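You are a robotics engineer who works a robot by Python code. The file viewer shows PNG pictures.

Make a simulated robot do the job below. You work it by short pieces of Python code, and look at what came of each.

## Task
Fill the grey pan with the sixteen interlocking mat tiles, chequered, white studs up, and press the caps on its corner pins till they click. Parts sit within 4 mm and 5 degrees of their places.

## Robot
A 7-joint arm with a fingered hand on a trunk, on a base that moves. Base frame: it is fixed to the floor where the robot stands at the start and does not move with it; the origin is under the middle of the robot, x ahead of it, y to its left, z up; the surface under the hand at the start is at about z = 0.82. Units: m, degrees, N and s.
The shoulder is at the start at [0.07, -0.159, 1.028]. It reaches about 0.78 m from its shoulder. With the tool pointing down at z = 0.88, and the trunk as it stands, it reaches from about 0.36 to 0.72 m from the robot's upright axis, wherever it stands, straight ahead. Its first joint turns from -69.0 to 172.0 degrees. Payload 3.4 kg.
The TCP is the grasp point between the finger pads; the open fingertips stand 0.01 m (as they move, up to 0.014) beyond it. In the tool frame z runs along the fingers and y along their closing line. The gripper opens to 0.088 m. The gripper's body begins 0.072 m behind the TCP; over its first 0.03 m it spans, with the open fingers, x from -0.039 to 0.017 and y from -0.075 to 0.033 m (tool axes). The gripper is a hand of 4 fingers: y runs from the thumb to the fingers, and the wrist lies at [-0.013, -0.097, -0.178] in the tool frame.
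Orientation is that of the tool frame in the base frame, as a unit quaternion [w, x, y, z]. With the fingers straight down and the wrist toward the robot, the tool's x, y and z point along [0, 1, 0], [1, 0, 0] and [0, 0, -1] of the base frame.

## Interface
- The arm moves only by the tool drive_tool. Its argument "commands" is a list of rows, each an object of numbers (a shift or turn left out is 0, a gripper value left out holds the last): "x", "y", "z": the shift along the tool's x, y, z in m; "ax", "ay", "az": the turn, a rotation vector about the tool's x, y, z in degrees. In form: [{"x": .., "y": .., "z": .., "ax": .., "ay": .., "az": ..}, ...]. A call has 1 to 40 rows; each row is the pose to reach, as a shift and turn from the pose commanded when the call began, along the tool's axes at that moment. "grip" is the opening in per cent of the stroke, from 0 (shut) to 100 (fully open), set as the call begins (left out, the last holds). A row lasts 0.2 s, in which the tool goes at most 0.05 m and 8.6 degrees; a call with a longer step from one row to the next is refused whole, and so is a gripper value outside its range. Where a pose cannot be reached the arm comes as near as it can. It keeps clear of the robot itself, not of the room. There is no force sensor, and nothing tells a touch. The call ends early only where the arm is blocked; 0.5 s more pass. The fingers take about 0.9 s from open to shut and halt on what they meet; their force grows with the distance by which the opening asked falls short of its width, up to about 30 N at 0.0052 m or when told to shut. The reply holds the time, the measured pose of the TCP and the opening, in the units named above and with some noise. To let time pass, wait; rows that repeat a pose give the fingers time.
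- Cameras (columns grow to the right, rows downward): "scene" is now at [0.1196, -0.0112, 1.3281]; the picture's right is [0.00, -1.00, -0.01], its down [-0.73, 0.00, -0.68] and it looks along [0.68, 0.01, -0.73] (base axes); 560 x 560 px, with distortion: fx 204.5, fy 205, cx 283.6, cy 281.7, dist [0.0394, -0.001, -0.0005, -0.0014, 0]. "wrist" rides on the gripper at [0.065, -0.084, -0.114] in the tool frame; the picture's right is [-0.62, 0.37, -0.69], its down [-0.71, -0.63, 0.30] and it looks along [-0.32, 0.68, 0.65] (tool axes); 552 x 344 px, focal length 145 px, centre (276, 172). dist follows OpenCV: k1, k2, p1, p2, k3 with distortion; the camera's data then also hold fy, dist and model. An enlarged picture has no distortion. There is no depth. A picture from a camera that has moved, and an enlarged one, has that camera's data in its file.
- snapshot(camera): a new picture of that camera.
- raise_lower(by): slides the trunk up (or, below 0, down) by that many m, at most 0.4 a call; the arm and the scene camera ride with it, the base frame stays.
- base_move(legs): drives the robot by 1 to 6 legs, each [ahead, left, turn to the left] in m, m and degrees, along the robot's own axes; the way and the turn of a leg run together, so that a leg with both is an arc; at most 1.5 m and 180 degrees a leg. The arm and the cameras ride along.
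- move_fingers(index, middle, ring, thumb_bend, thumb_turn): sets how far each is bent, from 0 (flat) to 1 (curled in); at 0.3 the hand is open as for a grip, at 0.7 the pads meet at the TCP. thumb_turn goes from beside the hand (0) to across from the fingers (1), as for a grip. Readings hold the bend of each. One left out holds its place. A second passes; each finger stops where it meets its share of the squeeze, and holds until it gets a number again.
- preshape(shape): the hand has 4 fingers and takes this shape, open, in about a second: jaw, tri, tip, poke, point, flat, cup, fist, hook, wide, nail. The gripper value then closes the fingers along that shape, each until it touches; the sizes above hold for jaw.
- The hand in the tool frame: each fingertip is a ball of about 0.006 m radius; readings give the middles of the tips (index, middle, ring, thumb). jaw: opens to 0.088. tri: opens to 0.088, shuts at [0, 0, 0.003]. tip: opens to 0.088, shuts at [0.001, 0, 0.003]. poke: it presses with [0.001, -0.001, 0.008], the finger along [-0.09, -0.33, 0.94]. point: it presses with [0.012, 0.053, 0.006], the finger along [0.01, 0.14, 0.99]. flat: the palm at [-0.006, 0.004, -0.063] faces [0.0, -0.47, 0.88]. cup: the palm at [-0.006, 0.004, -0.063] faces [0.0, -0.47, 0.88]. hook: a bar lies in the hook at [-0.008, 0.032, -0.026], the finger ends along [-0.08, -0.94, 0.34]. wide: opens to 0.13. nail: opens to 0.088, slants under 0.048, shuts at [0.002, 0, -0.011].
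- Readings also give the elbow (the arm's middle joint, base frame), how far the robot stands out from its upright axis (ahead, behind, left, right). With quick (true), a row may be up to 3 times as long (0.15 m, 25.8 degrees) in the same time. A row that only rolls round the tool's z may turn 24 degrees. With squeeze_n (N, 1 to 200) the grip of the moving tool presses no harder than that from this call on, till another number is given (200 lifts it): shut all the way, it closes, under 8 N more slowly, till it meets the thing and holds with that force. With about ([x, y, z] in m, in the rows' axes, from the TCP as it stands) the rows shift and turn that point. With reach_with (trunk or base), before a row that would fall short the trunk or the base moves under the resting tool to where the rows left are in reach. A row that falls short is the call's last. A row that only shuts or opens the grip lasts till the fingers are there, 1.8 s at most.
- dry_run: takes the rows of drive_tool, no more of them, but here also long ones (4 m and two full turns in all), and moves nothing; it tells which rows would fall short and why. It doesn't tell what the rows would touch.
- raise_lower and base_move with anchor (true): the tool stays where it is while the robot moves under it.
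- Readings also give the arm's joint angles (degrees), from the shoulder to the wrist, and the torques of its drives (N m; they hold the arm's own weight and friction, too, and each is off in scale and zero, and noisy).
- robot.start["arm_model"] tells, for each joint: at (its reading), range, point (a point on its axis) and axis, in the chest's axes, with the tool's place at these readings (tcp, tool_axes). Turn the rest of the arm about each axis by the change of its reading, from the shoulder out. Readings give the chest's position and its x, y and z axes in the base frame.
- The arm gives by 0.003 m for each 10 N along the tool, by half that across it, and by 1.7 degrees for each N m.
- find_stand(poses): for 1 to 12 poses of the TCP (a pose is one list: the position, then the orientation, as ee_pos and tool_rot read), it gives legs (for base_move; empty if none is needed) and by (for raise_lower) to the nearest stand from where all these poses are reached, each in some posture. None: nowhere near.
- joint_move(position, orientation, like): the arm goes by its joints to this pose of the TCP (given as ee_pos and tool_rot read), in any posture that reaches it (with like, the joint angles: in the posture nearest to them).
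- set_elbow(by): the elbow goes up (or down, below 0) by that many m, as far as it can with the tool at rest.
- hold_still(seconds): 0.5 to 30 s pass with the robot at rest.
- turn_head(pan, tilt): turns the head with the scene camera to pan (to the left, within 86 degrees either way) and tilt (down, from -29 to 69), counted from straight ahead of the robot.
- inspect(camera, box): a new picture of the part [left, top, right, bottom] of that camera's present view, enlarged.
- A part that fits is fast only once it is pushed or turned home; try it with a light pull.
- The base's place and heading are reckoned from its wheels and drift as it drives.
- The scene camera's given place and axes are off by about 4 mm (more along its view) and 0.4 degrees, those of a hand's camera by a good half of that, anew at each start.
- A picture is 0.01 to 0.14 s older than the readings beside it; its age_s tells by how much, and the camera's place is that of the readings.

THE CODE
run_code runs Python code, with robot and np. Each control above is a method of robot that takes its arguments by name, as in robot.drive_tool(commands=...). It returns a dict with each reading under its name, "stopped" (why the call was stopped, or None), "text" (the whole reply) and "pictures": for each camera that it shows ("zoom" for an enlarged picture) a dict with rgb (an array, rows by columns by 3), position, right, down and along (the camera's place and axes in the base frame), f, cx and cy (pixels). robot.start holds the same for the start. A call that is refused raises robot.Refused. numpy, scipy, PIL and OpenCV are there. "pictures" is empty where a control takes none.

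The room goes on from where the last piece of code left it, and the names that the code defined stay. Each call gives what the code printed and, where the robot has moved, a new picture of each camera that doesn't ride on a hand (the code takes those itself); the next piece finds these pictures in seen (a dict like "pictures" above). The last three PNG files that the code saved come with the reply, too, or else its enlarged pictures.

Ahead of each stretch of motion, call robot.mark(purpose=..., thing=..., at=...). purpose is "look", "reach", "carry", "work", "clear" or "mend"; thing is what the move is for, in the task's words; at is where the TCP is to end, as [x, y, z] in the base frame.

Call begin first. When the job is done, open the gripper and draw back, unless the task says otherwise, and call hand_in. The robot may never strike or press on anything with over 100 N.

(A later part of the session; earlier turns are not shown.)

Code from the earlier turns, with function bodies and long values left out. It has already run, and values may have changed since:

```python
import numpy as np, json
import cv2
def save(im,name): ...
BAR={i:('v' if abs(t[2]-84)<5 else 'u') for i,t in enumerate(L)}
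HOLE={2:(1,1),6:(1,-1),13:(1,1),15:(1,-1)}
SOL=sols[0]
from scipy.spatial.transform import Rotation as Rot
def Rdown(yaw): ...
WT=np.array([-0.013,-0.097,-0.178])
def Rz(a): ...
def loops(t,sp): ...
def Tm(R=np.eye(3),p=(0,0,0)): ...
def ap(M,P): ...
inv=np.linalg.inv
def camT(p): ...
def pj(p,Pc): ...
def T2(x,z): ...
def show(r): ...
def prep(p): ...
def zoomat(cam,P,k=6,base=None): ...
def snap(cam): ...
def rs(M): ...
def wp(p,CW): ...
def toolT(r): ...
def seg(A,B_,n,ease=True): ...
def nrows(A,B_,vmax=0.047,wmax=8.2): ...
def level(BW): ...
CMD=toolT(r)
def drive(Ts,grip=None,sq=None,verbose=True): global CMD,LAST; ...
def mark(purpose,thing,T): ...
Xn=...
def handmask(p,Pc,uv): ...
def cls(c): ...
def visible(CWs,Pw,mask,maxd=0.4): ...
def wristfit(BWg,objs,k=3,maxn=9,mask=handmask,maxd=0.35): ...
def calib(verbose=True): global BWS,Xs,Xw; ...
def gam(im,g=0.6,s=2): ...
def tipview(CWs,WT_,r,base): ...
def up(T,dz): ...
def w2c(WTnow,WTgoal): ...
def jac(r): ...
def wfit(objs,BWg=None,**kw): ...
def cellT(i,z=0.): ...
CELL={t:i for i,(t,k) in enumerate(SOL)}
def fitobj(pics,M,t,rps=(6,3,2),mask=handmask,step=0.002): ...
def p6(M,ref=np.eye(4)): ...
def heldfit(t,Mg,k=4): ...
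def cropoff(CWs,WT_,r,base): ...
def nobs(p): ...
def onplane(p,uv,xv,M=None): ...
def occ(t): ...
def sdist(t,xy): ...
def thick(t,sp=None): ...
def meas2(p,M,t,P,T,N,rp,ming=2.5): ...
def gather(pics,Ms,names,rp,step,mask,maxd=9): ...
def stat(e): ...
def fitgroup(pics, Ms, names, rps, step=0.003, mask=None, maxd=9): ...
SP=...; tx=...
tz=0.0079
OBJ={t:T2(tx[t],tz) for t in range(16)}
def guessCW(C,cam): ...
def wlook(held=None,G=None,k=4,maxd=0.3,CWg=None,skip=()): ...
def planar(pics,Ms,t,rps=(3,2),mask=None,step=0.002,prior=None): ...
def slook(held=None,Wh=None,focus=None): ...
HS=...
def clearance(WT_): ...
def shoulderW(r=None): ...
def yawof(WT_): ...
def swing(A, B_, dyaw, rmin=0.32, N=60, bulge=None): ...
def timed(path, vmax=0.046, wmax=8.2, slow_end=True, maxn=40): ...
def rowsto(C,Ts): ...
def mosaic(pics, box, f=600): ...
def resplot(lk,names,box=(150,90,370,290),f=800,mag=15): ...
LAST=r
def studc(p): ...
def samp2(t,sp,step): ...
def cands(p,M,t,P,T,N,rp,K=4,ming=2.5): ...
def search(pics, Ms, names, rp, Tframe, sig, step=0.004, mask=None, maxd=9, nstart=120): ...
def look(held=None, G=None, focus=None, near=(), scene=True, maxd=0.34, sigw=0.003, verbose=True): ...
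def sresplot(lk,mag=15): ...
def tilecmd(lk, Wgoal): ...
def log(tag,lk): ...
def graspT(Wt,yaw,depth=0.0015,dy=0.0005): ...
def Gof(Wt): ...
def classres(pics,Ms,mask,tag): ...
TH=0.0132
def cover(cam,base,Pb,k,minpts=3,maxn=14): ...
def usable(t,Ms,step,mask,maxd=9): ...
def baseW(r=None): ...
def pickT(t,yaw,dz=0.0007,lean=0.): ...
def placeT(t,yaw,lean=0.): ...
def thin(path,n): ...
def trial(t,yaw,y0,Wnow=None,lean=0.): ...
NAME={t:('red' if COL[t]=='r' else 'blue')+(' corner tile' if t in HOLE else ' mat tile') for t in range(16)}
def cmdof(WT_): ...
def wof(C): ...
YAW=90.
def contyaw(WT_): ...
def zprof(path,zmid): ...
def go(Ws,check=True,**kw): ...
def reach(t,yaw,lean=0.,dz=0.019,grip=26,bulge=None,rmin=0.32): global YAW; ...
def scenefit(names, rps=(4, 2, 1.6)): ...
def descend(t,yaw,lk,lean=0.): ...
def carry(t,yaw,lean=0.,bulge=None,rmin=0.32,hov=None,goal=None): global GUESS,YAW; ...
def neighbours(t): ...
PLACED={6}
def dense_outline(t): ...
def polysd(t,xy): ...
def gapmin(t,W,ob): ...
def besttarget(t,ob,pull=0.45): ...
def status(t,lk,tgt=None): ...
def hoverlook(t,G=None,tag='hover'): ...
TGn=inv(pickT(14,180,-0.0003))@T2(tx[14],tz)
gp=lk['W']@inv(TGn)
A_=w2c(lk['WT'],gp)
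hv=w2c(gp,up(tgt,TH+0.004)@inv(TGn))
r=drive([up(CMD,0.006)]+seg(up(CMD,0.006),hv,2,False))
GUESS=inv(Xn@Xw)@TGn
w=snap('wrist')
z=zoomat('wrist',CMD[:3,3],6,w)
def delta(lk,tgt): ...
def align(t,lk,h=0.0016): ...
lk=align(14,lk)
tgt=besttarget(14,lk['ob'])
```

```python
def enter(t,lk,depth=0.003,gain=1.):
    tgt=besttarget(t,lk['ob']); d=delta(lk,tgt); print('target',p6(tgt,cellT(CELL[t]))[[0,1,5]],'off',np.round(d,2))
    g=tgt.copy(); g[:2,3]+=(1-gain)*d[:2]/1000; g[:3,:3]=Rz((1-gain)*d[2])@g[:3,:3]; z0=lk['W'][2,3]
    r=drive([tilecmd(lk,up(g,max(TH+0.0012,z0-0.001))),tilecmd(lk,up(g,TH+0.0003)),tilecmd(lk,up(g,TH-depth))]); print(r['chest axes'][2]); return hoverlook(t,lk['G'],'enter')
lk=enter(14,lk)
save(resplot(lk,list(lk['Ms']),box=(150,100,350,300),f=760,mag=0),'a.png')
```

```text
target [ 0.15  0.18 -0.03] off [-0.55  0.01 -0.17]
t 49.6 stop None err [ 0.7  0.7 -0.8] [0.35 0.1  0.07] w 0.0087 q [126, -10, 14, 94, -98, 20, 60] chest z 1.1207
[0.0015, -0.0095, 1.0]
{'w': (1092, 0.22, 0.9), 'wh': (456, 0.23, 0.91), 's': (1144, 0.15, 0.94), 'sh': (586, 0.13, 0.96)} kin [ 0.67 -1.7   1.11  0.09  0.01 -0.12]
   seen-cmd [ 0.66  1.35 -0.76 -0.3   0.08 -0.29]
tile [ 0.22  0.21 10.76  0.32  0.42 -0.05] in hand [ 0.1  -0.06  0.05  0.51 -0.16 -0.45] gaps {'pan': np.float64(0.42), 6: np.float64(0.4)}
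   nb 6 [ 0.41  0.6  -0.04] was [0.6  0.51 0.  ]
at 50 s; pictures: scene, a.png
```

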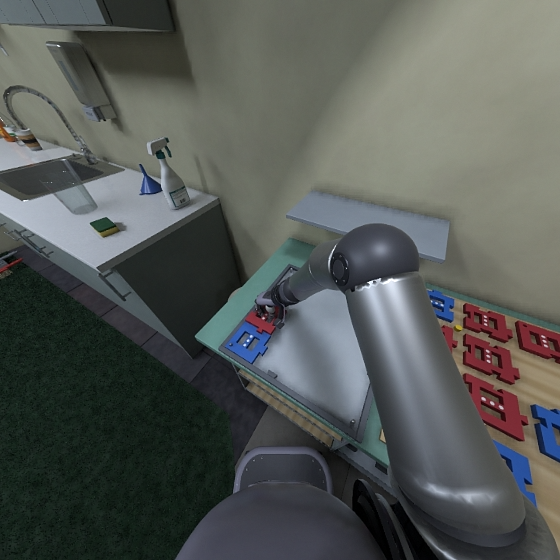

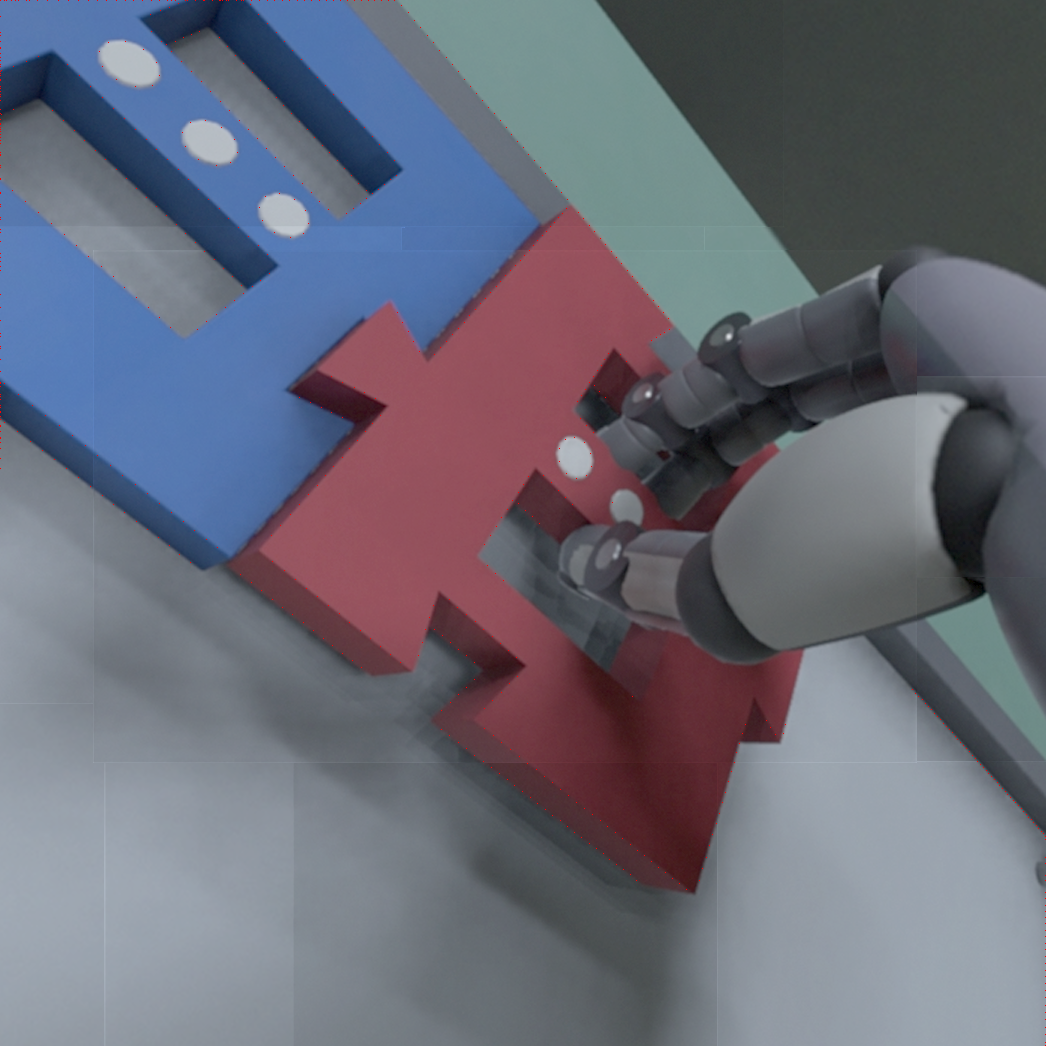

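```python
def seat(t,lk):
    tgt=besttarget(t,lk['ob']); z0=lk['W'][2,3]; zin=(inv(lk['WT'])@lk['W'])[2,3]; zf=max(0.,0.0003-zin)
    g=tgt.copy(); g[:2,3]=0.7*tgt[:2,3]+0.3*ap(lk['W'],np.array([0,0,-TH]))[:2]
    r=drive([tilecmd(lk,up(g,zf+0.45*(z0-zf))),tilecmd(lk,up(g,zf))]); print(r['chest axes'][2]); return hoverlook(t,lk['G'],'seat')
def release(t,lk):
    W=lk['W']; OBJ[t]=T2([W[0,3],W[1,3],np.arctan2(W[1,0],W[0,0])],0); PLACED.add(t)
    for s in neighbours(t): OBJ[s]=lk['ob'][s]
    mark('clear',NAME[t],up(CMD,0.03)); r=drive([CMD],grip=24); return r
lk=seat(14,lk)
if lk['W'][2,3]<0.002: release(14,lk)
def hubs(lk): return None
for t,yaw,ln in [(8,0,0),(8,0,5),(8,0,-5),(4,-90,5),(4,-90,-5),(4,90,0),(13,180,5),(13,180,-5),(13,0,0),(9,0,0),(5,90,0),(5,-90,0)]: trial(t,yaw,90,lean=ln)
```

```text
t 51.1 stop None err [ 1.7  0.8 -0.4] [-0.   -0.28  0.18] w 0.0087 q [124, -9, 15, 94, -96, 18, 56] chest z 1.1207
[0.0015, -0.0093, 1.0]
{'w': (1007, 0.21, 0.92), 'wh': (276, 0.19, 0.84), 's': (1181, 0.13, 0.95), 'sh': (390, 0.15, 0.9)} kin [ 0.15 -1.52  0.43  0.08  0.01 -0.15]
   seen-cmd [ 0.59  1.17 -0.85 -0.03 -0.25 -0.25]
tile [ 0.08  0.26  0.42 -0.15  0.13  0.17] in hand [ 0.09  0.09  0.1   0.93  0.29 -0.61] gaps {'pan': np.float64(0.38), 6: np.float64(0.17)}
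   nb 6 [ 0.41  0.58 -0.03] was [0.6  0.51 0.  ]
t 52.5 stop None err [ 2.   0.4 -1. ] [-0.01 -0.39  0.29] w 0.0234 q [124, -9, 15, 94, -96, 18, 55] chest z 1.1203
8 0 clear [-0.008  0.19   0.445] every row is in reach
8 0 clear [-0.023  0.175  0.43 ] every row is in reach
8 0 clear [0.008 0.203 0.458] every row is in reach
4 -90 clear [-0.023  0.1    0.453] every row is in reach
4 -90 clear [0.001 0.1   0.453] every row is in reach
4 90 clear [0.001 0.1   0.361] would fall short: row 28, 29, 30, 31, 32, 33, 34 (row 28: joint 7 at its end (1 is at the shoulder); short by 0.012 m and 11.0 degrees; another posture of the arm reaches the last pose; with reach_with the robot looks for a place from which the rows are in rea
13 180 clear [-0.022  0.175  0.289] every row is in reach
13 180 clear [0.008 0.203 0.268] every row is in reach
13 0 clear [0.018 0.154 0.314] every row is in reach
9 0 clear [0.092 0.259 0.314] every row is in reach
5 90 clear [0.051 0.188 0.23 ] every row is in reach
5 -90 clear [0.025 0.152 0.322] every row is in reach
at 53 s; pictures: scene, 595_zoom.png, 596_zoom.png, 597_zoom.png
```

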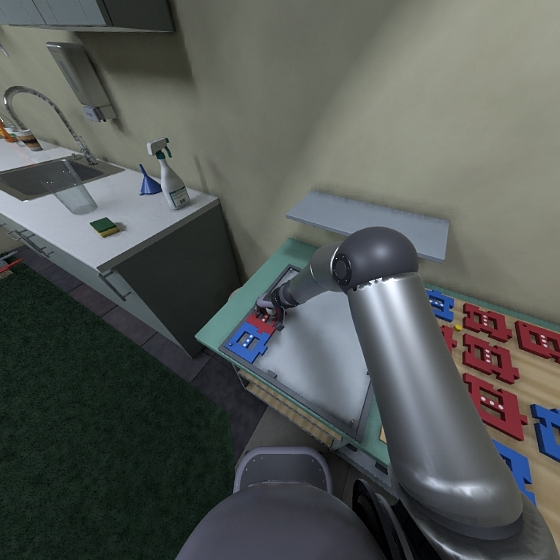

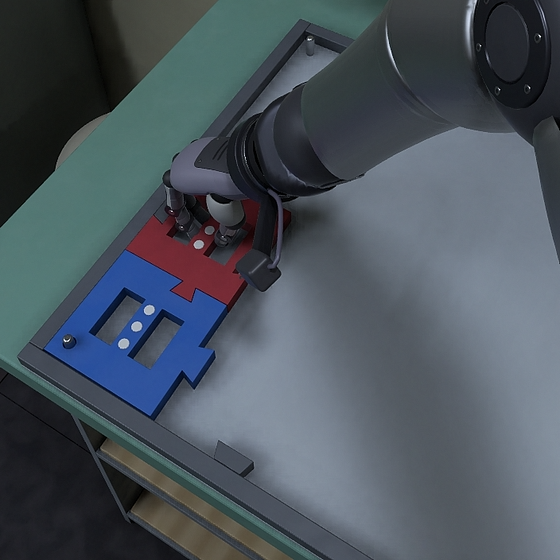

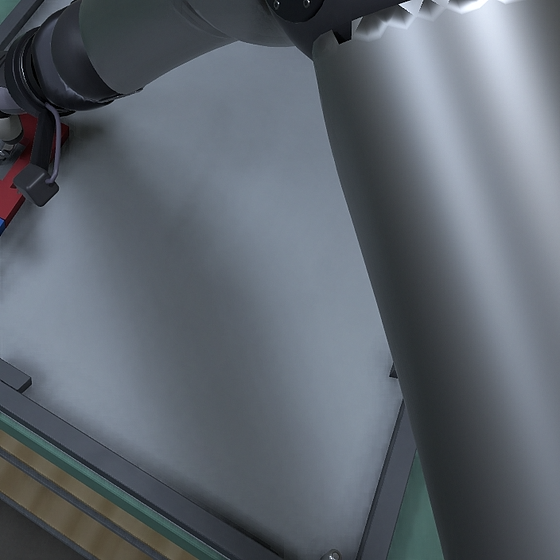

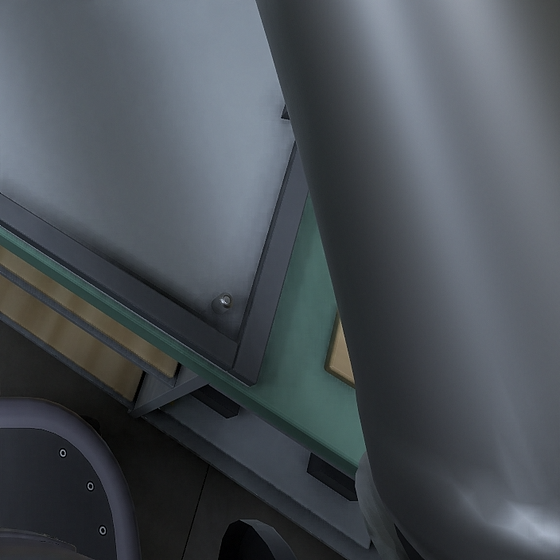

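```python
ps=snap('scene'); cw=guessCW(camT(ps),'scene'); Wn=wof(CMD); z=zoomat('scene',ap(CMD,WT*0.7),4,ps); im=gam(z['rgb'],0.7,2)
for c in HS:
    Pc=ap(cw@Wn,c[:3]); uv=(pj(z,Pc)+0.5)*2-0.5; cv2.circle(im,tuple(int(v) for v in uv),int(2*z['f']*c[3]/Pc[2]),(0,255,0),1)
Pc=ap(cw@Wn,WT); uv=(pj(z,Pc)+0.5)*2-0.5; cv2.circle(im,tuple(int(v) for v in uv),int(2*z['f']*0.033/Pc[2]),(255,255,0),1); print(Pc)
save(im,'a.png')
```

```text
[0.03175086 0.02507533 0.5255398 ]
at 53 s; pictures: a.png
```

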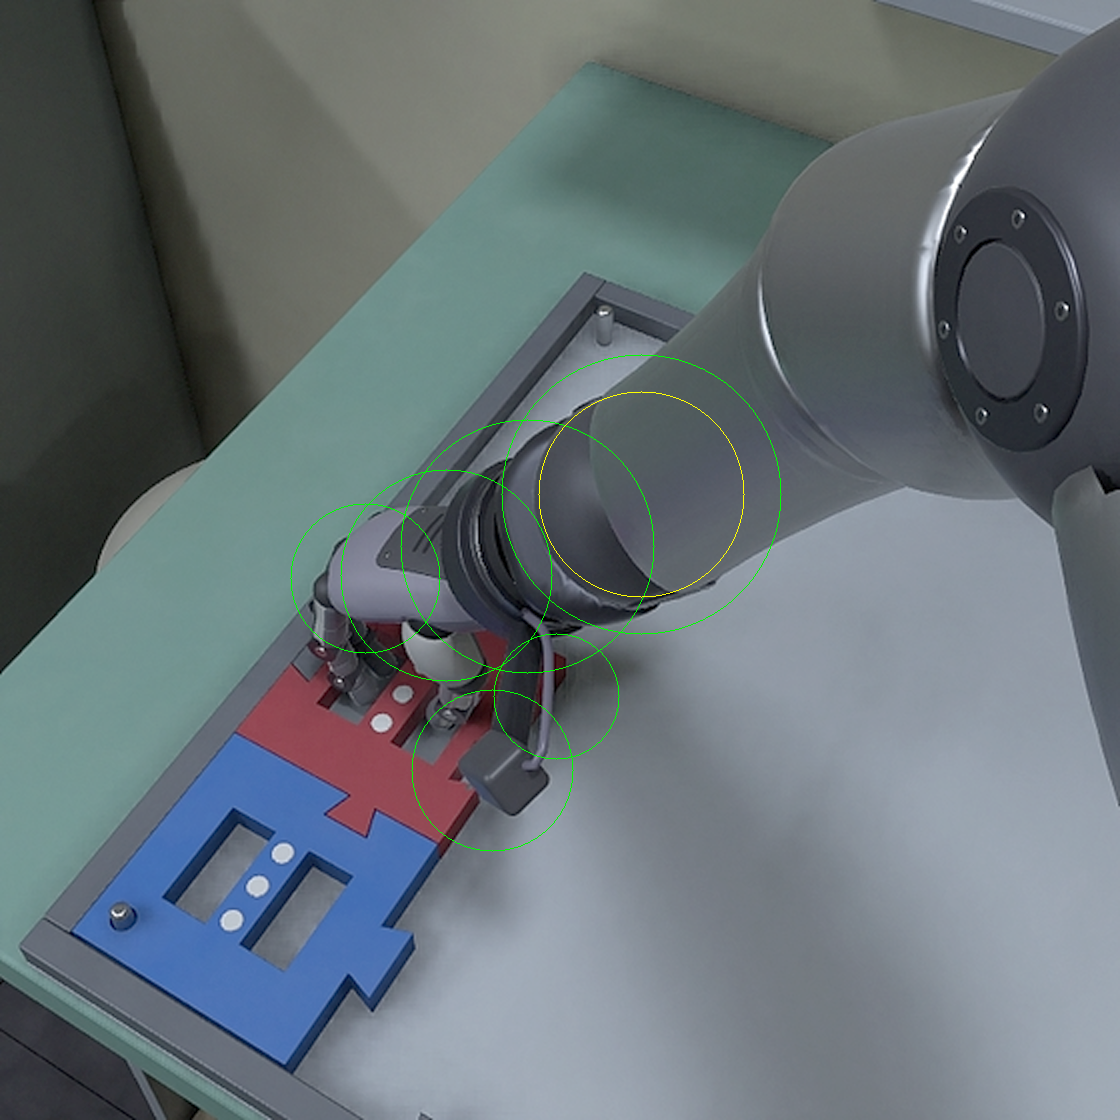

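```python
HS=np.array([(-0.013,-0.097,-0.178,0.038),(-0.011,-0.055,-0.125,0.038),(-0.01,-0.02,-0.085,0.036),(-0.01,0.02,-0.055,0.03),(0.068,-0.088,-0.119,0.023),(0.045,-0.10,-0.14,0.015)])
ZG=0.0001; OFF=np.array([0.0005,0.0015,-0.0003])
def pinch():
    r=drive([CMD],grip=0,sq=18); print(r['fingertips'],r['chest axes'][2]); return r
def carryrows(t,yaw,lean=0.,bulge=None,rmin=0.32,hov=None,TGn=None,lift=0.030,zend=0.019,zmid=0.042):
    k=SOL[CELL[t]][1]; dy={0:0,1:-90,2:180 if yaw<0 else -180,3:90}[k]
    W0_=wof(CMD); A=W0_.copy(); A[2,3]=max(A[2,3],tz+lift); pre=[] if A[2,3]-W0_[2,3]<0.004 else [up(W0_,0.4*(A[2,3]-W0_[2,3])),A]
    Pl=cellT(CELL[t])@inv(TGn); hov=hov or (0.0155 if t in HOLE else 0.0035)
    path=zprof(swing(A,up(Pl,TH+zend),dy,bulge=bulge,rmin=rmin),zmid); post=[up(Pl,TH+hov)] if t in HOLE else [up(Pl,TH+hov+0.35*(zend-hov)),up(Pl,TH+hov)]
    print('clear',np.round(np.min([clearance(T) for T in pre+path+post],0),3))
    Ts=[cmdof(W) for W in pre+timed(path)+post]
    d=robot.dry_run(commands=rowsto(CMD,Ts+[cmdof(Pl)]))['text']
    if not d.startswith('every row'): raise RuntimeError(d)
    return Ts,dy,Pl
def nominalTG(t,yaw,lean=0.):
    M=inv(pickT(t,yaw,ZG,lean))@T2(tx[t],tz); M[1,3]-=0.0002; return M
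def carry(t,yaw,lean=0.,TGn=None,close=True,**kw):
    global YAW,GUESS
    TGn=nominalTG(t,yaw,lean) if TGn is None else TGn; GUESS=inv(Xn@Xw)@TGn
    Ts,dy,Pl=carryrows(t,yaw,lean,TGn=TGn,**kw)
    if close: pinch()
    mark('carry',NAME[t],cmdof(Pl)); r=drive(Ts); YAW=yaw+dy; OBJ.pop(t,None); print(r['fingertips'],r['chest axes'][2]); return r
r=reach(8,0,-4,grip=25); print(r['chest axes'][2])
o,cw_,C_=scenefit([6,14]); OBJ.update(o)
lk=look(scene=False); log('hover',lk); print(p6(lk['WT'],pickT(8,0,0,-4)))
descend(8,0,lk,-4); pinch()
mark('carry',NAME[8],cmdof(cellT(CELL[8])))
r=drive([up(CMD,0.012),up(CMD,0.03)]); print(r['chest axes'][2]); OBJ.pop(8); GUESS=inv(Xn@Xw)@nominalTG(8,0,-4)
lk=look(8,GUESS); print('in hand',p6(Xn@Xw@lk['G'],Xn@Xw@GUESS))
w=snap('wrist'); z=zoomat('wrist',CMD[:3,3],6,w); save(gam(z['rgb']),'a.png')
```

```text
clear [0.16  0.318 0.463]
t 56.3 stop None err [ 0.9  0.2 -0.9] [-0.3   0.04 -0.27] w 0.0219 q [139, 8, -42, 138, -30, 38, 29] chest z 1.1207
[0.001, -0.0103, 0.9999]
6 (3, 0) [ 0.58  0.57 -0.05] (310, 0.16, 0.97)
14 (2, 0) [0.44 0.44 0.05] (369, 0.16, 1.0)
{'w': (2342, 0.22, 0.93)} kin [-1.97 -1.24 -0.56  0.01  0.    0.01]
   seen-cmd [-0.24  1.63 -0.1   0.09 -0.13  0.15]
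[-0.04  0.13 19.2   0.09 -0.13  0.15]
t 57.3 stop None err [2.1 1.8 2.1] [-0.19 -0.12  0.07] w 0.0219 q [134, 9, -40, 136, -26, 40, 28] chest z 1.1208
[0.0004, -0.0102, 0.9999]
t 58.4 stop None err [ 1.3  1.9 -0.2] [-0.11 -0.04 -0.02] w 0.0139 q [134, 9, -40, 136, -26, 40, 28] chest z 1.1207
[[0.0083, 0.0097, 0.0032], [-0.0079, 0.0103, 0.0026], [-0.0209, -0.006, -0.0496], [0.0, -0.0131, 0.0021]] [0.0012, -0.0104, 0.9999]
t 59.4 stop None err [ 2.4  2.6 -0.1] [-0.11 -0.04 -0.02] w 0.0109 q [142, 6, -43, 138, -31, 35, 30] chest z 1.1207
[0.0012, -0.0104, 0.9999]
{'w': (1657, 0.22, 0.91), 'wh': (600, 0.19, 0.97), 's': (1978, 0.15, 1.0), 'sh': (1104, 0.15, 0.98)} kin [-1.18 -1.6   1.22 -0.03 -0.06 -0.1 ]
in hand [-0.35 -0.96 -0.    0.23 -0.78 -1.74]
at 59 s; pictures: scene, a.png
```

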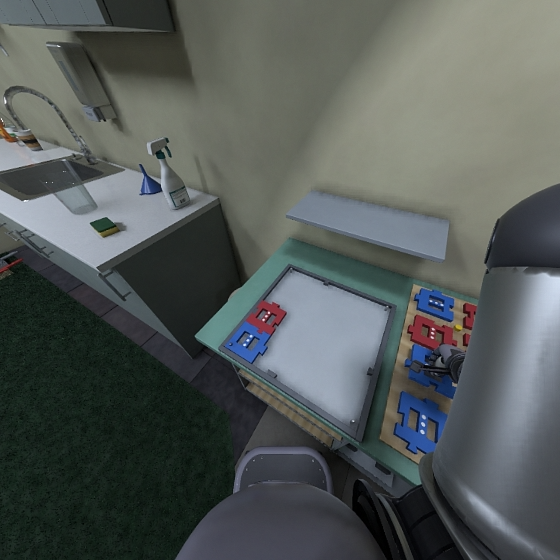

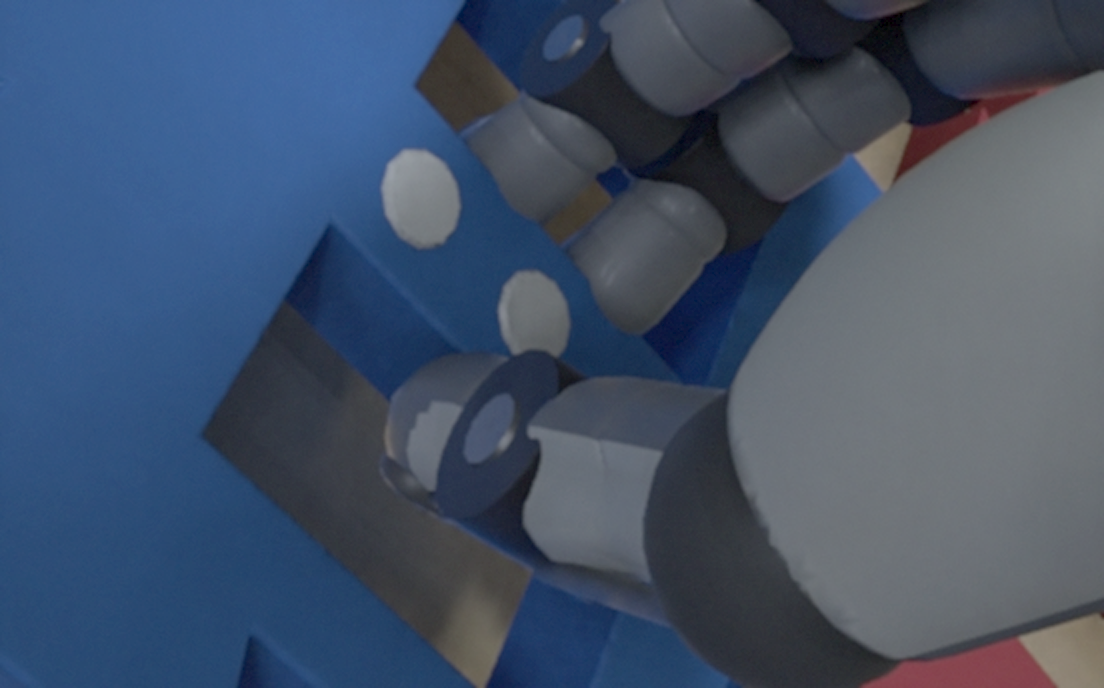

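```python
r=carry(8,0,-4,TGn=Xn@Xw@lk['G'],close=False,zend=0.013,zmid=0.033)
lk=hoverlook(8)
tgt=besttarget(8,lk['ob']); print('target',p6(tgt,cellT(CELL[8]))[[0,1,5]],'off',np.round(delta(lk,tgt),2))
save(resplot(lk,list(lk['Ms']),box=(60,40,400,344),f=520,mag=15),'a.png')
if lk['spics']: save(sresplot(lk),'b.png')
```

```text
clear [0.013 0.208 0.463]
t 62.9 stop None err [ 1.6  2.1 -1.7] [0.12 0.01 0.03] w 0.0105 q [111, 0, -10, 61, -118, 45, 75] chest z 1.1214
[[0.0071, 0.0104, 0.0025], [-0.0066, 0.01, 0.0028], [-0.0208, -0.0025, -0.0555], [-0.0003, -0.0134, 0.0019]] [0.0018, -0.0097, 1.0]
{'w': (641, 0.11, 0.88), 'wh': (359, 0.21, 0.95), 's': (1145, 0.13, 0.97), 'sh': (625, 0.12, 0.95)} kin [-1.24 -1.89  0.24  0.16 -0.13 -0.12]
   seen-cmd [ 0.42  1.68 -1.13 -0.08  0.05 -0.12]
tile [ 0.000e+00  1.100e+00  1.548e+01 -1.070e+00  5.900e-01 -1.000e-02] in hand [-0.04  0.22  0.4   1.    0.51 -0.16] gaps {'pan': np.float64(-0.21)}
target [ 0.08  0.   -0.01] off [-0.21  0.85 -0.  ]
at 63 s; pictures: scene, a.png, b.png
```

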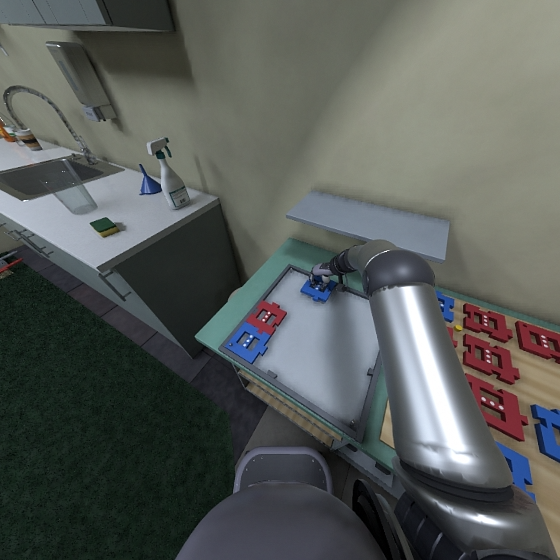

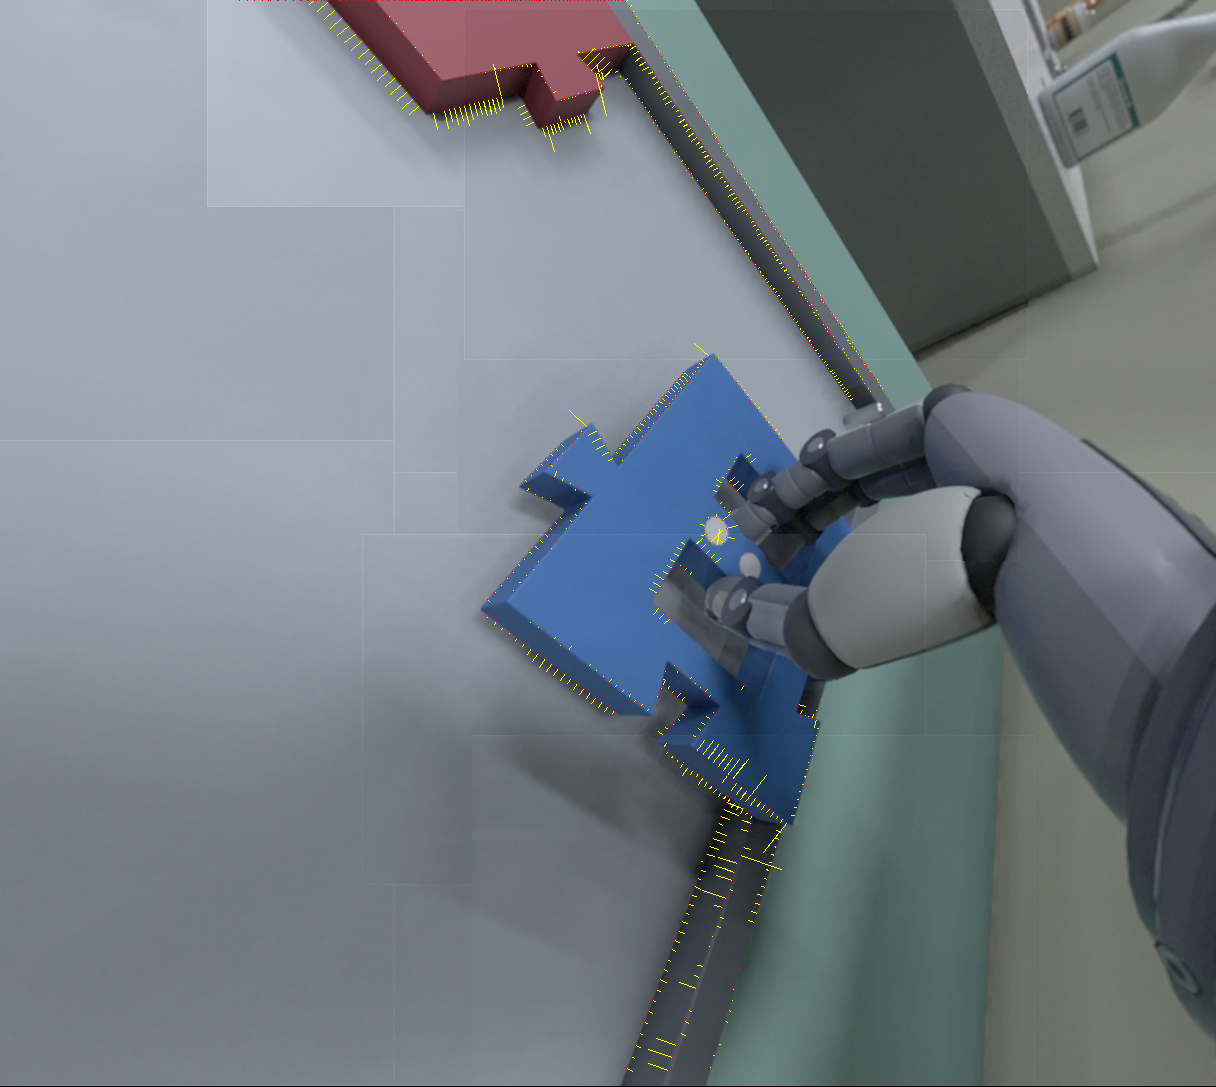

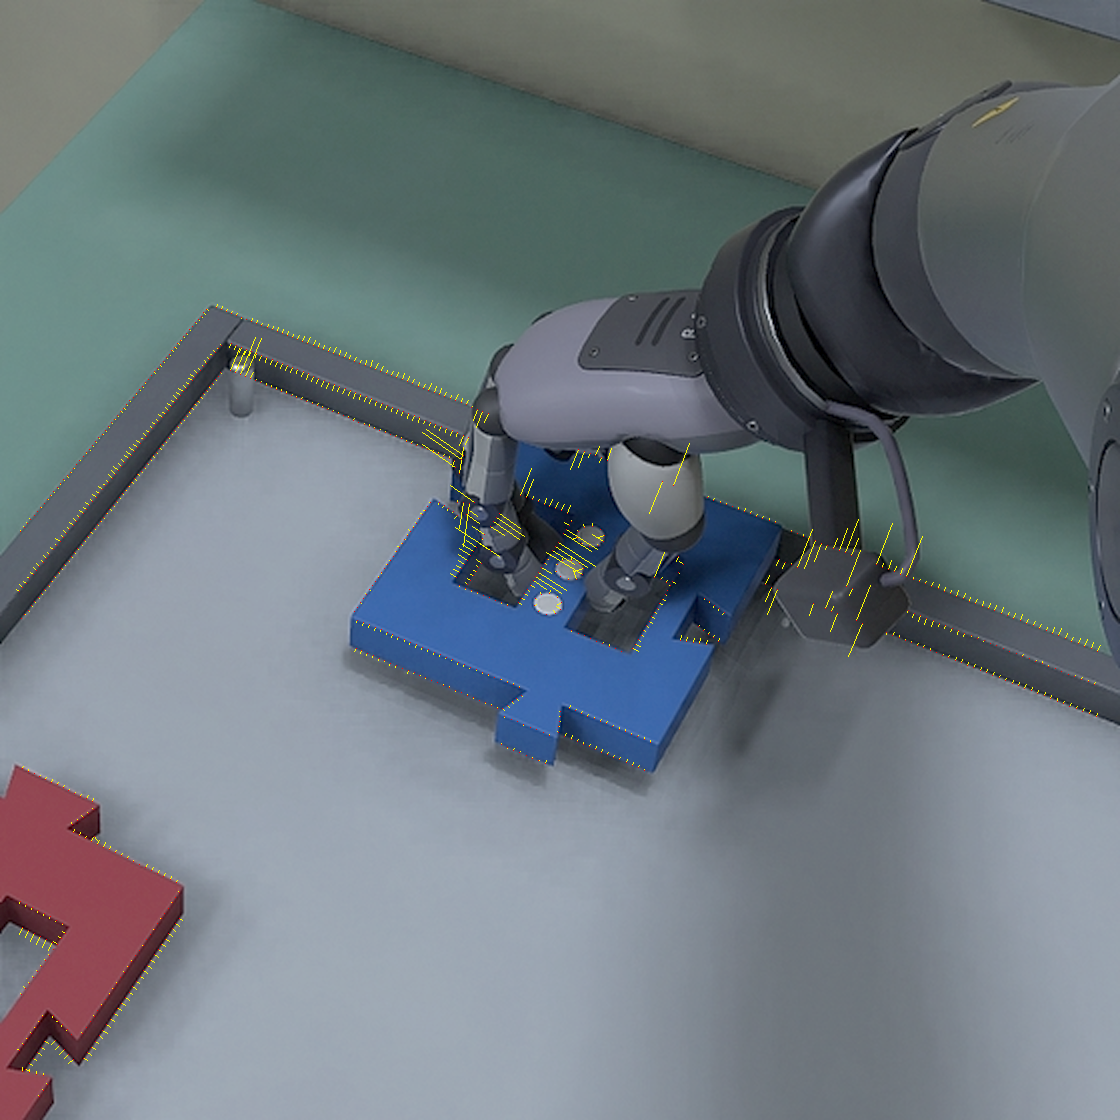

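```python
def entered(lk):
    W=lk['W']; c=ap(W,np.array([[a*0.05,b*0.05,-TH] for a in(-1,1) for b in(-1,1)])); return c[:,2].max()<-0.0008
def finish(t,lk,gain=0.8):
    lk=enter(t,lk,gain=gain)
    if not entered(lk): print('NOT ENTERED'); return lk,False
    lk=seat(t,lk)
    if lk['W'][2,3]>0.002: print('NOT SEATED'); return lk,False
    release(t,lk); print(LAST['chest axes'][2]); return lk,True
lk,ok=finish(8,lk,0.75)
if ok:
    for t,yaw,ln in [(4,-90,-2.5),(13,0,0),(9,0,0),(5,90,0),(5,-90,0)]: trial(t,yaw,90,lean=ln)
save(resplot(lk,list(lk['Ms']),box=(150,100,350,300),f=600,mag=0),'a.png')
```

```text
target [ 0.08  0.   -0.01] off [-0.21  0.85 -0.  ]
t 63.9 stop None err [ 1.3  2.5 -0.7] [ 0.13 -0.05  0.  ] w 0.0095 q [111, 1, -9, 62, -117, 44, 72] chest z 1.1215
[0.0016, -0.0096, 1.0]
{'w': (592, 0.11, 0.87), 'wh': (353, 0.18, 0.93), 's': (1153, 0.15, 0.96), 'sh': (585, 0.14, 0.95)} kin [-0.65 -2.29  0.34  0.17 -0.02 -0.02]
   seen-cmd [ 0.43  1.82 -0.23 -0.14 -0.02 -0.18]
tile [-0.28  0.64 10.96 -1.94 -2.6   0.48] in hand [ 0.3   0.48  0.53  2.76 -2.08 -0.85] gaps {'pan': np.float64(0.05)}
NOT ENTERED
at 64 s; pictures: scene, a.png
```

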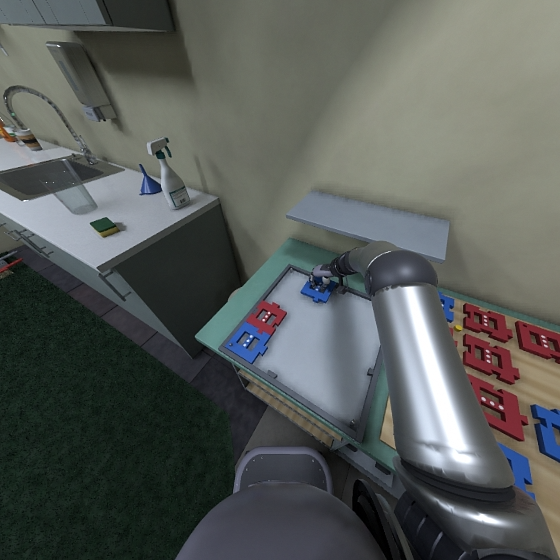

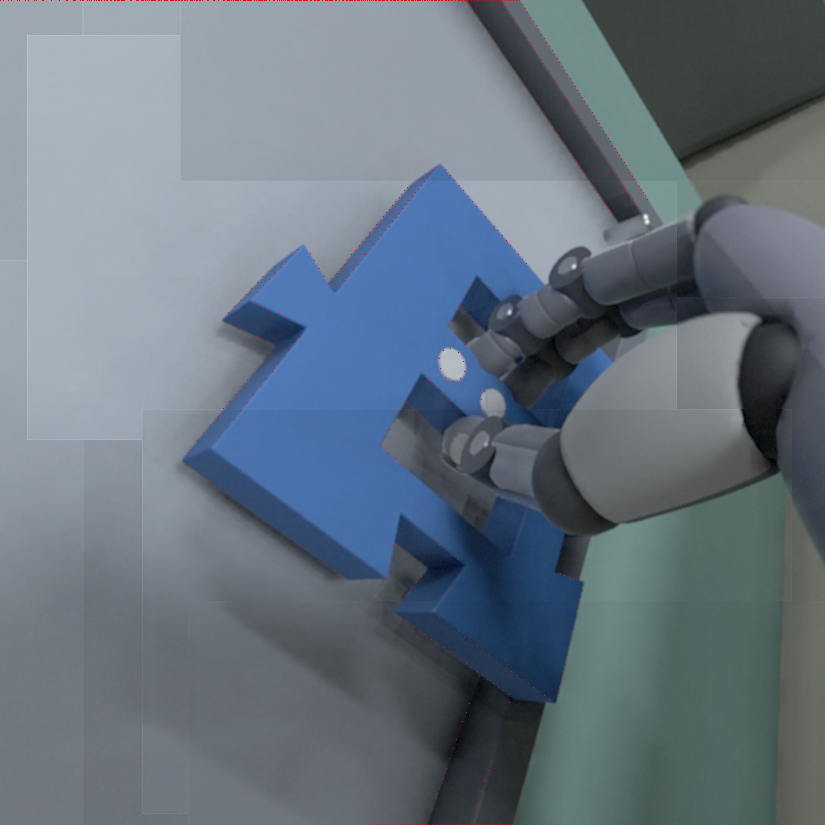

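```python
def shift(t,lk,dz,tiltgain=0.,extra=(0,0,0)):
    tgt=besttarget(t,lk['ob']); W=lk['W']; e=p6(W,tgt); g=W.copy()
    g[:3,:3]=Rz(-e[5]+extra[2])@Rot.from_rotvec(np.radians([-e[3]*tiltgain,-e[4]*tiltgain,0])).as_matrix()@W[:3,:3]; g[:2,3]=tgt[:2,3]+np.array(extra[:2])/1000; g[2,3]+=dz
    r=drive([tilecmd(lk,g)]); print(r['chest axes'][2]); return hoverlook(t,lk['G'],'shift')
lk=shift(8,lk,0.002,0.3)
```

```text
t 64.6 stop None err [ 2.2  1.6 -0.9] [0.05 0.12 0.07] w 0.0094 q [111, 2, -9, 62, -117, 45, 73] chest z 1.1214
[0.0018, -0.0096, 1.0]
{'w': (618, 0.1, 0.87), 'wh': (350, 0.22, 0.92), 's': (1133, 0.14, 0.96), 'sh': (553, 0.11, 0.96)} kin [-1.07 -2.57  0.57  0.13 -0.12 -0.15]
   seen-cmd [ 0.57  1.36 -1.04 -0.04  0.02 -0.19]
tile [ 0.38 -0.6  12.28 -0.75  1.68  0.54] in hand [ 0.13  0.36  0.39  2.34  1.41 -1.31] gaps {'pan': np.float64(0.28)}
at 65 s; pictures: scene, 719_zoom.png, 720_zoom.png, 721_zoom.png
```

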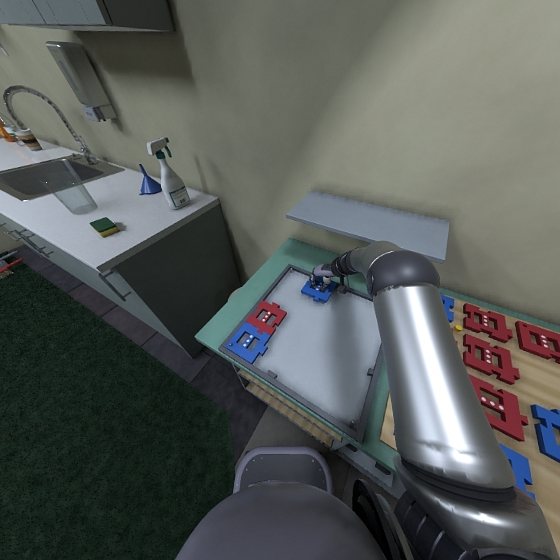

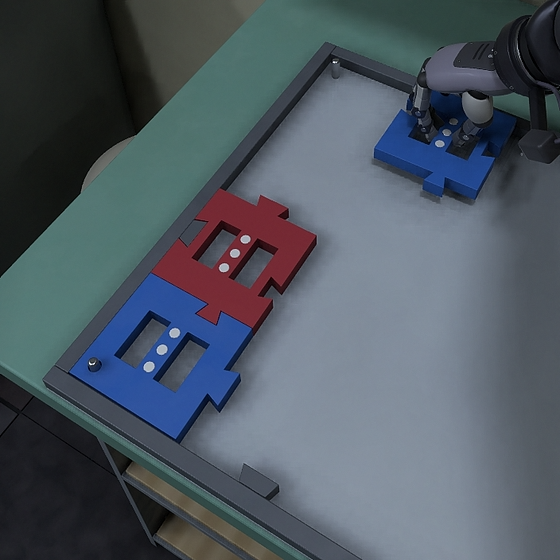

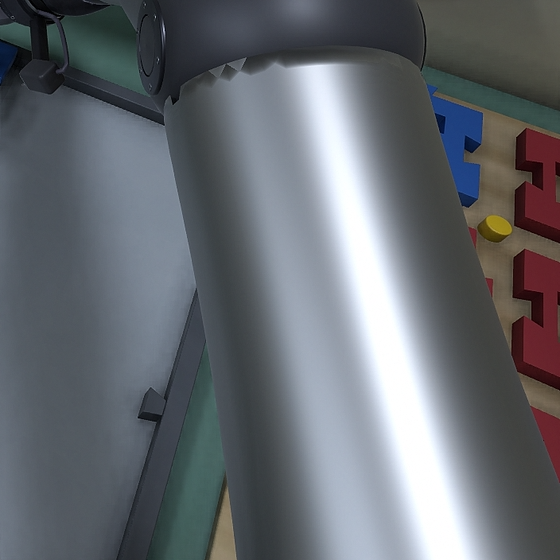

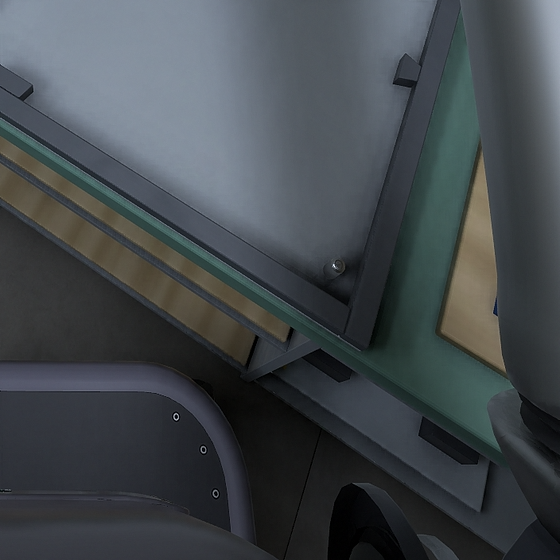

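```python
def lower(t,lk,z=0.002,gain=0.8):
    tgt=besttarget(t,lk['ob']); e=p6(lk['W'],tgt); z0=lk['W'][2,3]; g=tgt.copy(); g[:2,3]+=(1-gain)*e[:2]/1000; g[:3,:3]=Rz((1-gain)*e[5])@g[:3,:3]
    r=drive([tilecmd(lk,up(g,z+0.5*(z0-z))),tilecmd(lk,up(g,z))]); print(r['chest axes'][2]); return hoverlook(t,lk['G'],'lower')
def setdown(t,lk,gain=0.8):
    tgt=besttarget(t,lk['ob']); e=p6(lk['W'],tgt); z0=lk['W'][2,3]; g=tgt.copy(); g[:2,3]+=(1-gain)*e[:2]/1000; g[:3,:3]=Rz((1-gain)*e[5])@g[:3,:3]
    zin=(inv(lk['WT'])@lk['W'])[2,3]; zf=max(0.,0.0002-zin)
    r=drive([tilecmd(lk,up(g,z0-0.0003)),tilecmd(lk,up(g,zf))]); print(r['chest axes'][2]); return hoverlook(t,lk['G'],'setdown')
lk=lower(8,lk); lk=setdown(8,lk)
```

```text
t 65.5 stop None err [ 1.6  1.6 -1. ] [ 0.03 -0.12 -0.13] w 0.0094 q [111, 3, -7, 64, -115, 41, 68] chest z 1.1214
[0.0018, -0.0098, 1.0]
{'w': (573, 0.1, 0.88), 'wh': (334, 0.17, 0.96), 's': (1152, 0.14, 0.97), 'sh': (570, 0.09, 0.97)} kin [-0.94 -1.22  1.16  0.11 -0.08 -0.09]
   seen-cmd [ 0.3   1.27 -1.18  0.03 -0.17 -0.15]
tile [-0.1  -0.12  1.69 -0.14 -1.34 -0.09] in hand [ 0.12  0.43  0.57  2.51  0.25 -1.12] gaps {'pan': np.float64(0.46)}
t 66.3 stop None err [-0.4  1.6  0.7] [ 0.19 -0.45  0.24] w 0.0094 q [110, 3, -8, 63, -115, 43, 70] chest z 1.1215
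[0.0017, -0.0097, 1.0]
{'w': (580, 0.1, 0.89), 'wh': (298, 0.16, 0.97), 's': (1188, 0.14, 0.97), 'sh': (538, 0.1, 0.96)} kin [-0.31 -2.23  0.19  0.17 -0.14  0.01]
   seen-cmd [ 0.03  1.26 -0.47 -0.12 -0.38 -0.2 ]
tile [-0.26 -0.04  0.71 -0.07 -1.08 -0.3 ] in hand [ 0.15  0.43  0.57  2.42 -0.62 -0.92] gaps {'pan': np.float64(0.36)}
at 66 s; pictures: scene, 752_zoom.png, 753_zoom.png, 754_zoom.png
```

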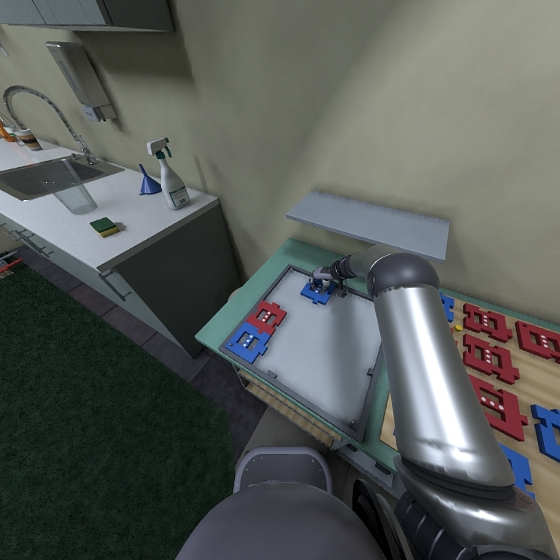

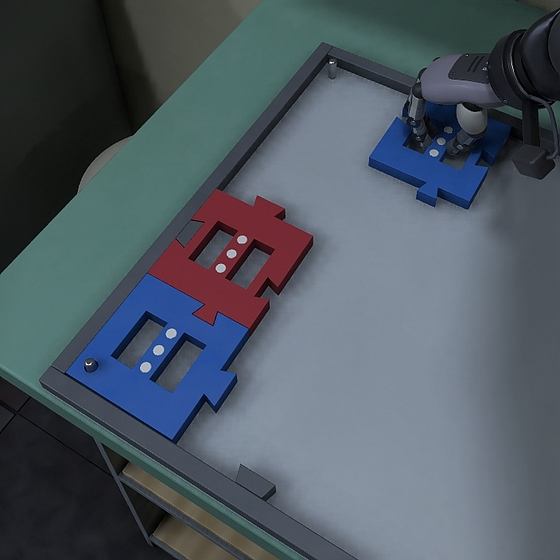

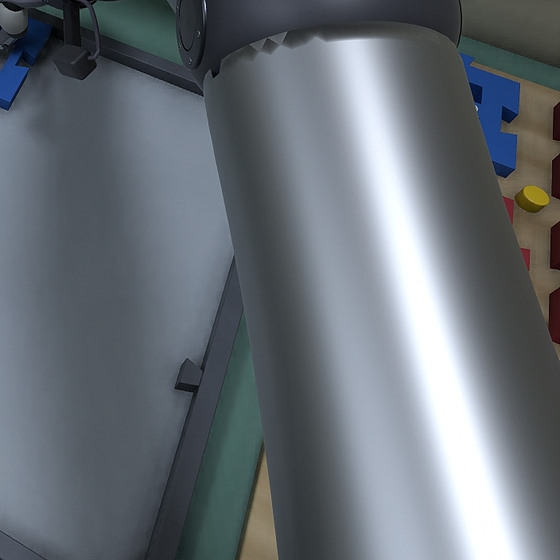

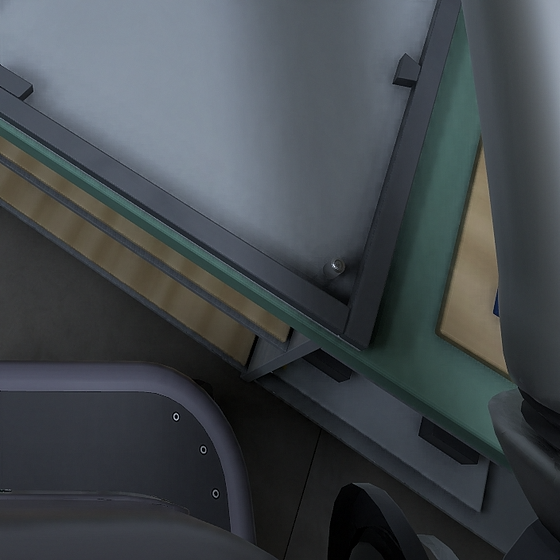

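```python
def cg(t):
    A=0;c=np.zeros(2)
    for l in loops(t,SP):
        x,y=l.T; x2,y2=np.roll(x,-1),np.roll(y,-1); cr=x*y2-x2*y; A+=cr.sum()/2; c+=np.array([((x+x2)*cr).sum(),((y+y2)*cr).sum()])/6
    return c/A
CG={t:cg(t) for t in range(16)}; print({t:np.round(CG[t]*1000,1).tolist() for t in CG})
def pickT(t,yaw,dz=0.0007,lean=0.):
    R=Rdown(yaw)@Rot.from_euler('y',lean,degrees=True).as_matrix(); o=CG[t]*([1,0] if BAR[t]=='u' else [0,1])
    return Tm(R,np.array([tx[t][0]+o[0],tx[t][1]+o[1],tz+dz]))
def release(t,lk):
    W=lk['W']; c=ap(W,np.array([0,0,-TH])); OBJ[t]=T2([c[0],c[1],np.arctan2(W[1,0],W[0,0])],0); PLACED.add(t)
    for s in neighbours(t): OBJ[s]=lk['ob'][s]
    mark('clear',NAME[t],up(CMD,0.03)); r=drive([CMD],grip=24); return r
def grasplook(t,yaw,lean=0.):
    lk=look(scene=False); log('pick',lk); e=p6(lk['WT'],pickT(t,yaw,ZG,lean)); print('pick error',e,LAST['chest axes'][2])
    if e[2]>0.9 or np.abs(e[:2]).max()>1.8: drive([w2c(lk['WT'],pickT(t,yaw,ZG,lean))])
    return lk
release(8,lk)
for t,yaw,ln in [(4,-90,-2.5),(13,0,0),(9,0,0),(5,90,0),(5,-90,0)]: trial(t,yaw,90,lean=ln)
r=reach(4,-90,-2.5,dz=ZG,grip=25)
o,cw_,C_=scenefit([8]); OBJ.update(o)
lk=grasplook(4,-90,-2.5)
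```

```text
{0: [2.0, 3.7], 1: [-0.6, -4.2], 2: [1.4, -0.9], 3: [3.8, -0.8], 4: [-2.2, 1.4], 5: [-0.6, -3.3], 6: [1.1, 1.7], 7: [-0.8, 2.4], 8: [0.0, 2.9], 9: [-1.7, -2.8], 10: [2.1, -0.0], 11: [3.3, 0.3], 12: [1.6, -3.1], 13: [1.9, 0.6], 14: [1.0, 1.2], 15: [-1.3, -2.1]}
t 67.7 stop None err [-0.4  1.6  0.9] [ 0.09 -0.2   0.02] w 0.0217 q [110, 3, -8, 62, -115, 43, 70] chest z 1.1215
4 -90 clear [0.005 0.1   0.453] would fall short: row 11, 12, 13, 14, 15, 16, 17, 18, 19, 20, 21, 22, 23 (row 11: joint 7 at its end (1 is at the shoulder); short by 0.023 m and 9.0 degrees; another posture of the arm reaches the last pose; with reach_with the robot looks for a place from wh
13 0 clear [0.015 0.156 0.322] every row is in reach
9 0 clear [0.015 0.208 0.318] every row is in reach
5 90 clear [0.009 0.196 0.237] every row is in reach
5 -90 clear [0.015 0.105 0.322] would fall short: row 12, 13, 14, 15, 16, 17, 18, 19, 20, 21, 22, 23, 24, 25, 26, 27, 28, 29, 30, 31, 32, 33, 34 (row 12: joint 7 at its end (1 is at the shoulder); short by 0.015 m and 5.0 degrees; another posture of the arm reaches the last pose; with reach_
clear [0.012 0.102 0.453]
Traceback (most recent call last):
  File "code63", line 21, in <module>
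    r=reach(4,-90,-2.5,dz=ZG,grip=25)
  File "code49", line 27, in reach
    mark('reach',NAME[t],cmdof(Pk)); r=go(pre+timed(path)+post,grip=grip); YAW=yaw; return r
                                       ~~^^^^^^^^^^^^^^^^^^^^^^^^^^^^^^^^
  File "code49", line 19, in go
    if not d.startswith('every row'): raise RuntimeError(d)
                                      ^^^^^^^^^^^^^^^^^^^^^
RuntimeError: would fall short: row 16, 17, 18, 19, 20, 21, 22, 23, 24, 25, 26, 27, 28 (row 16: joint 7 at its end (1 is at the shoulder); short by 0.004 m and 1.0 degrees; another posture of the arm reaches the last pose; with reach_with the robot looks for a place from which the rows are in reach)
fingertips at the last pose, as now bent (base frame): [[0.876, -0.229, 0.842], [0.861, -0.228, 0.844], [0.852, -0.205, 0.895], [0.872, -0.195, 0.844]]
at 68 s; pictures: scene
```

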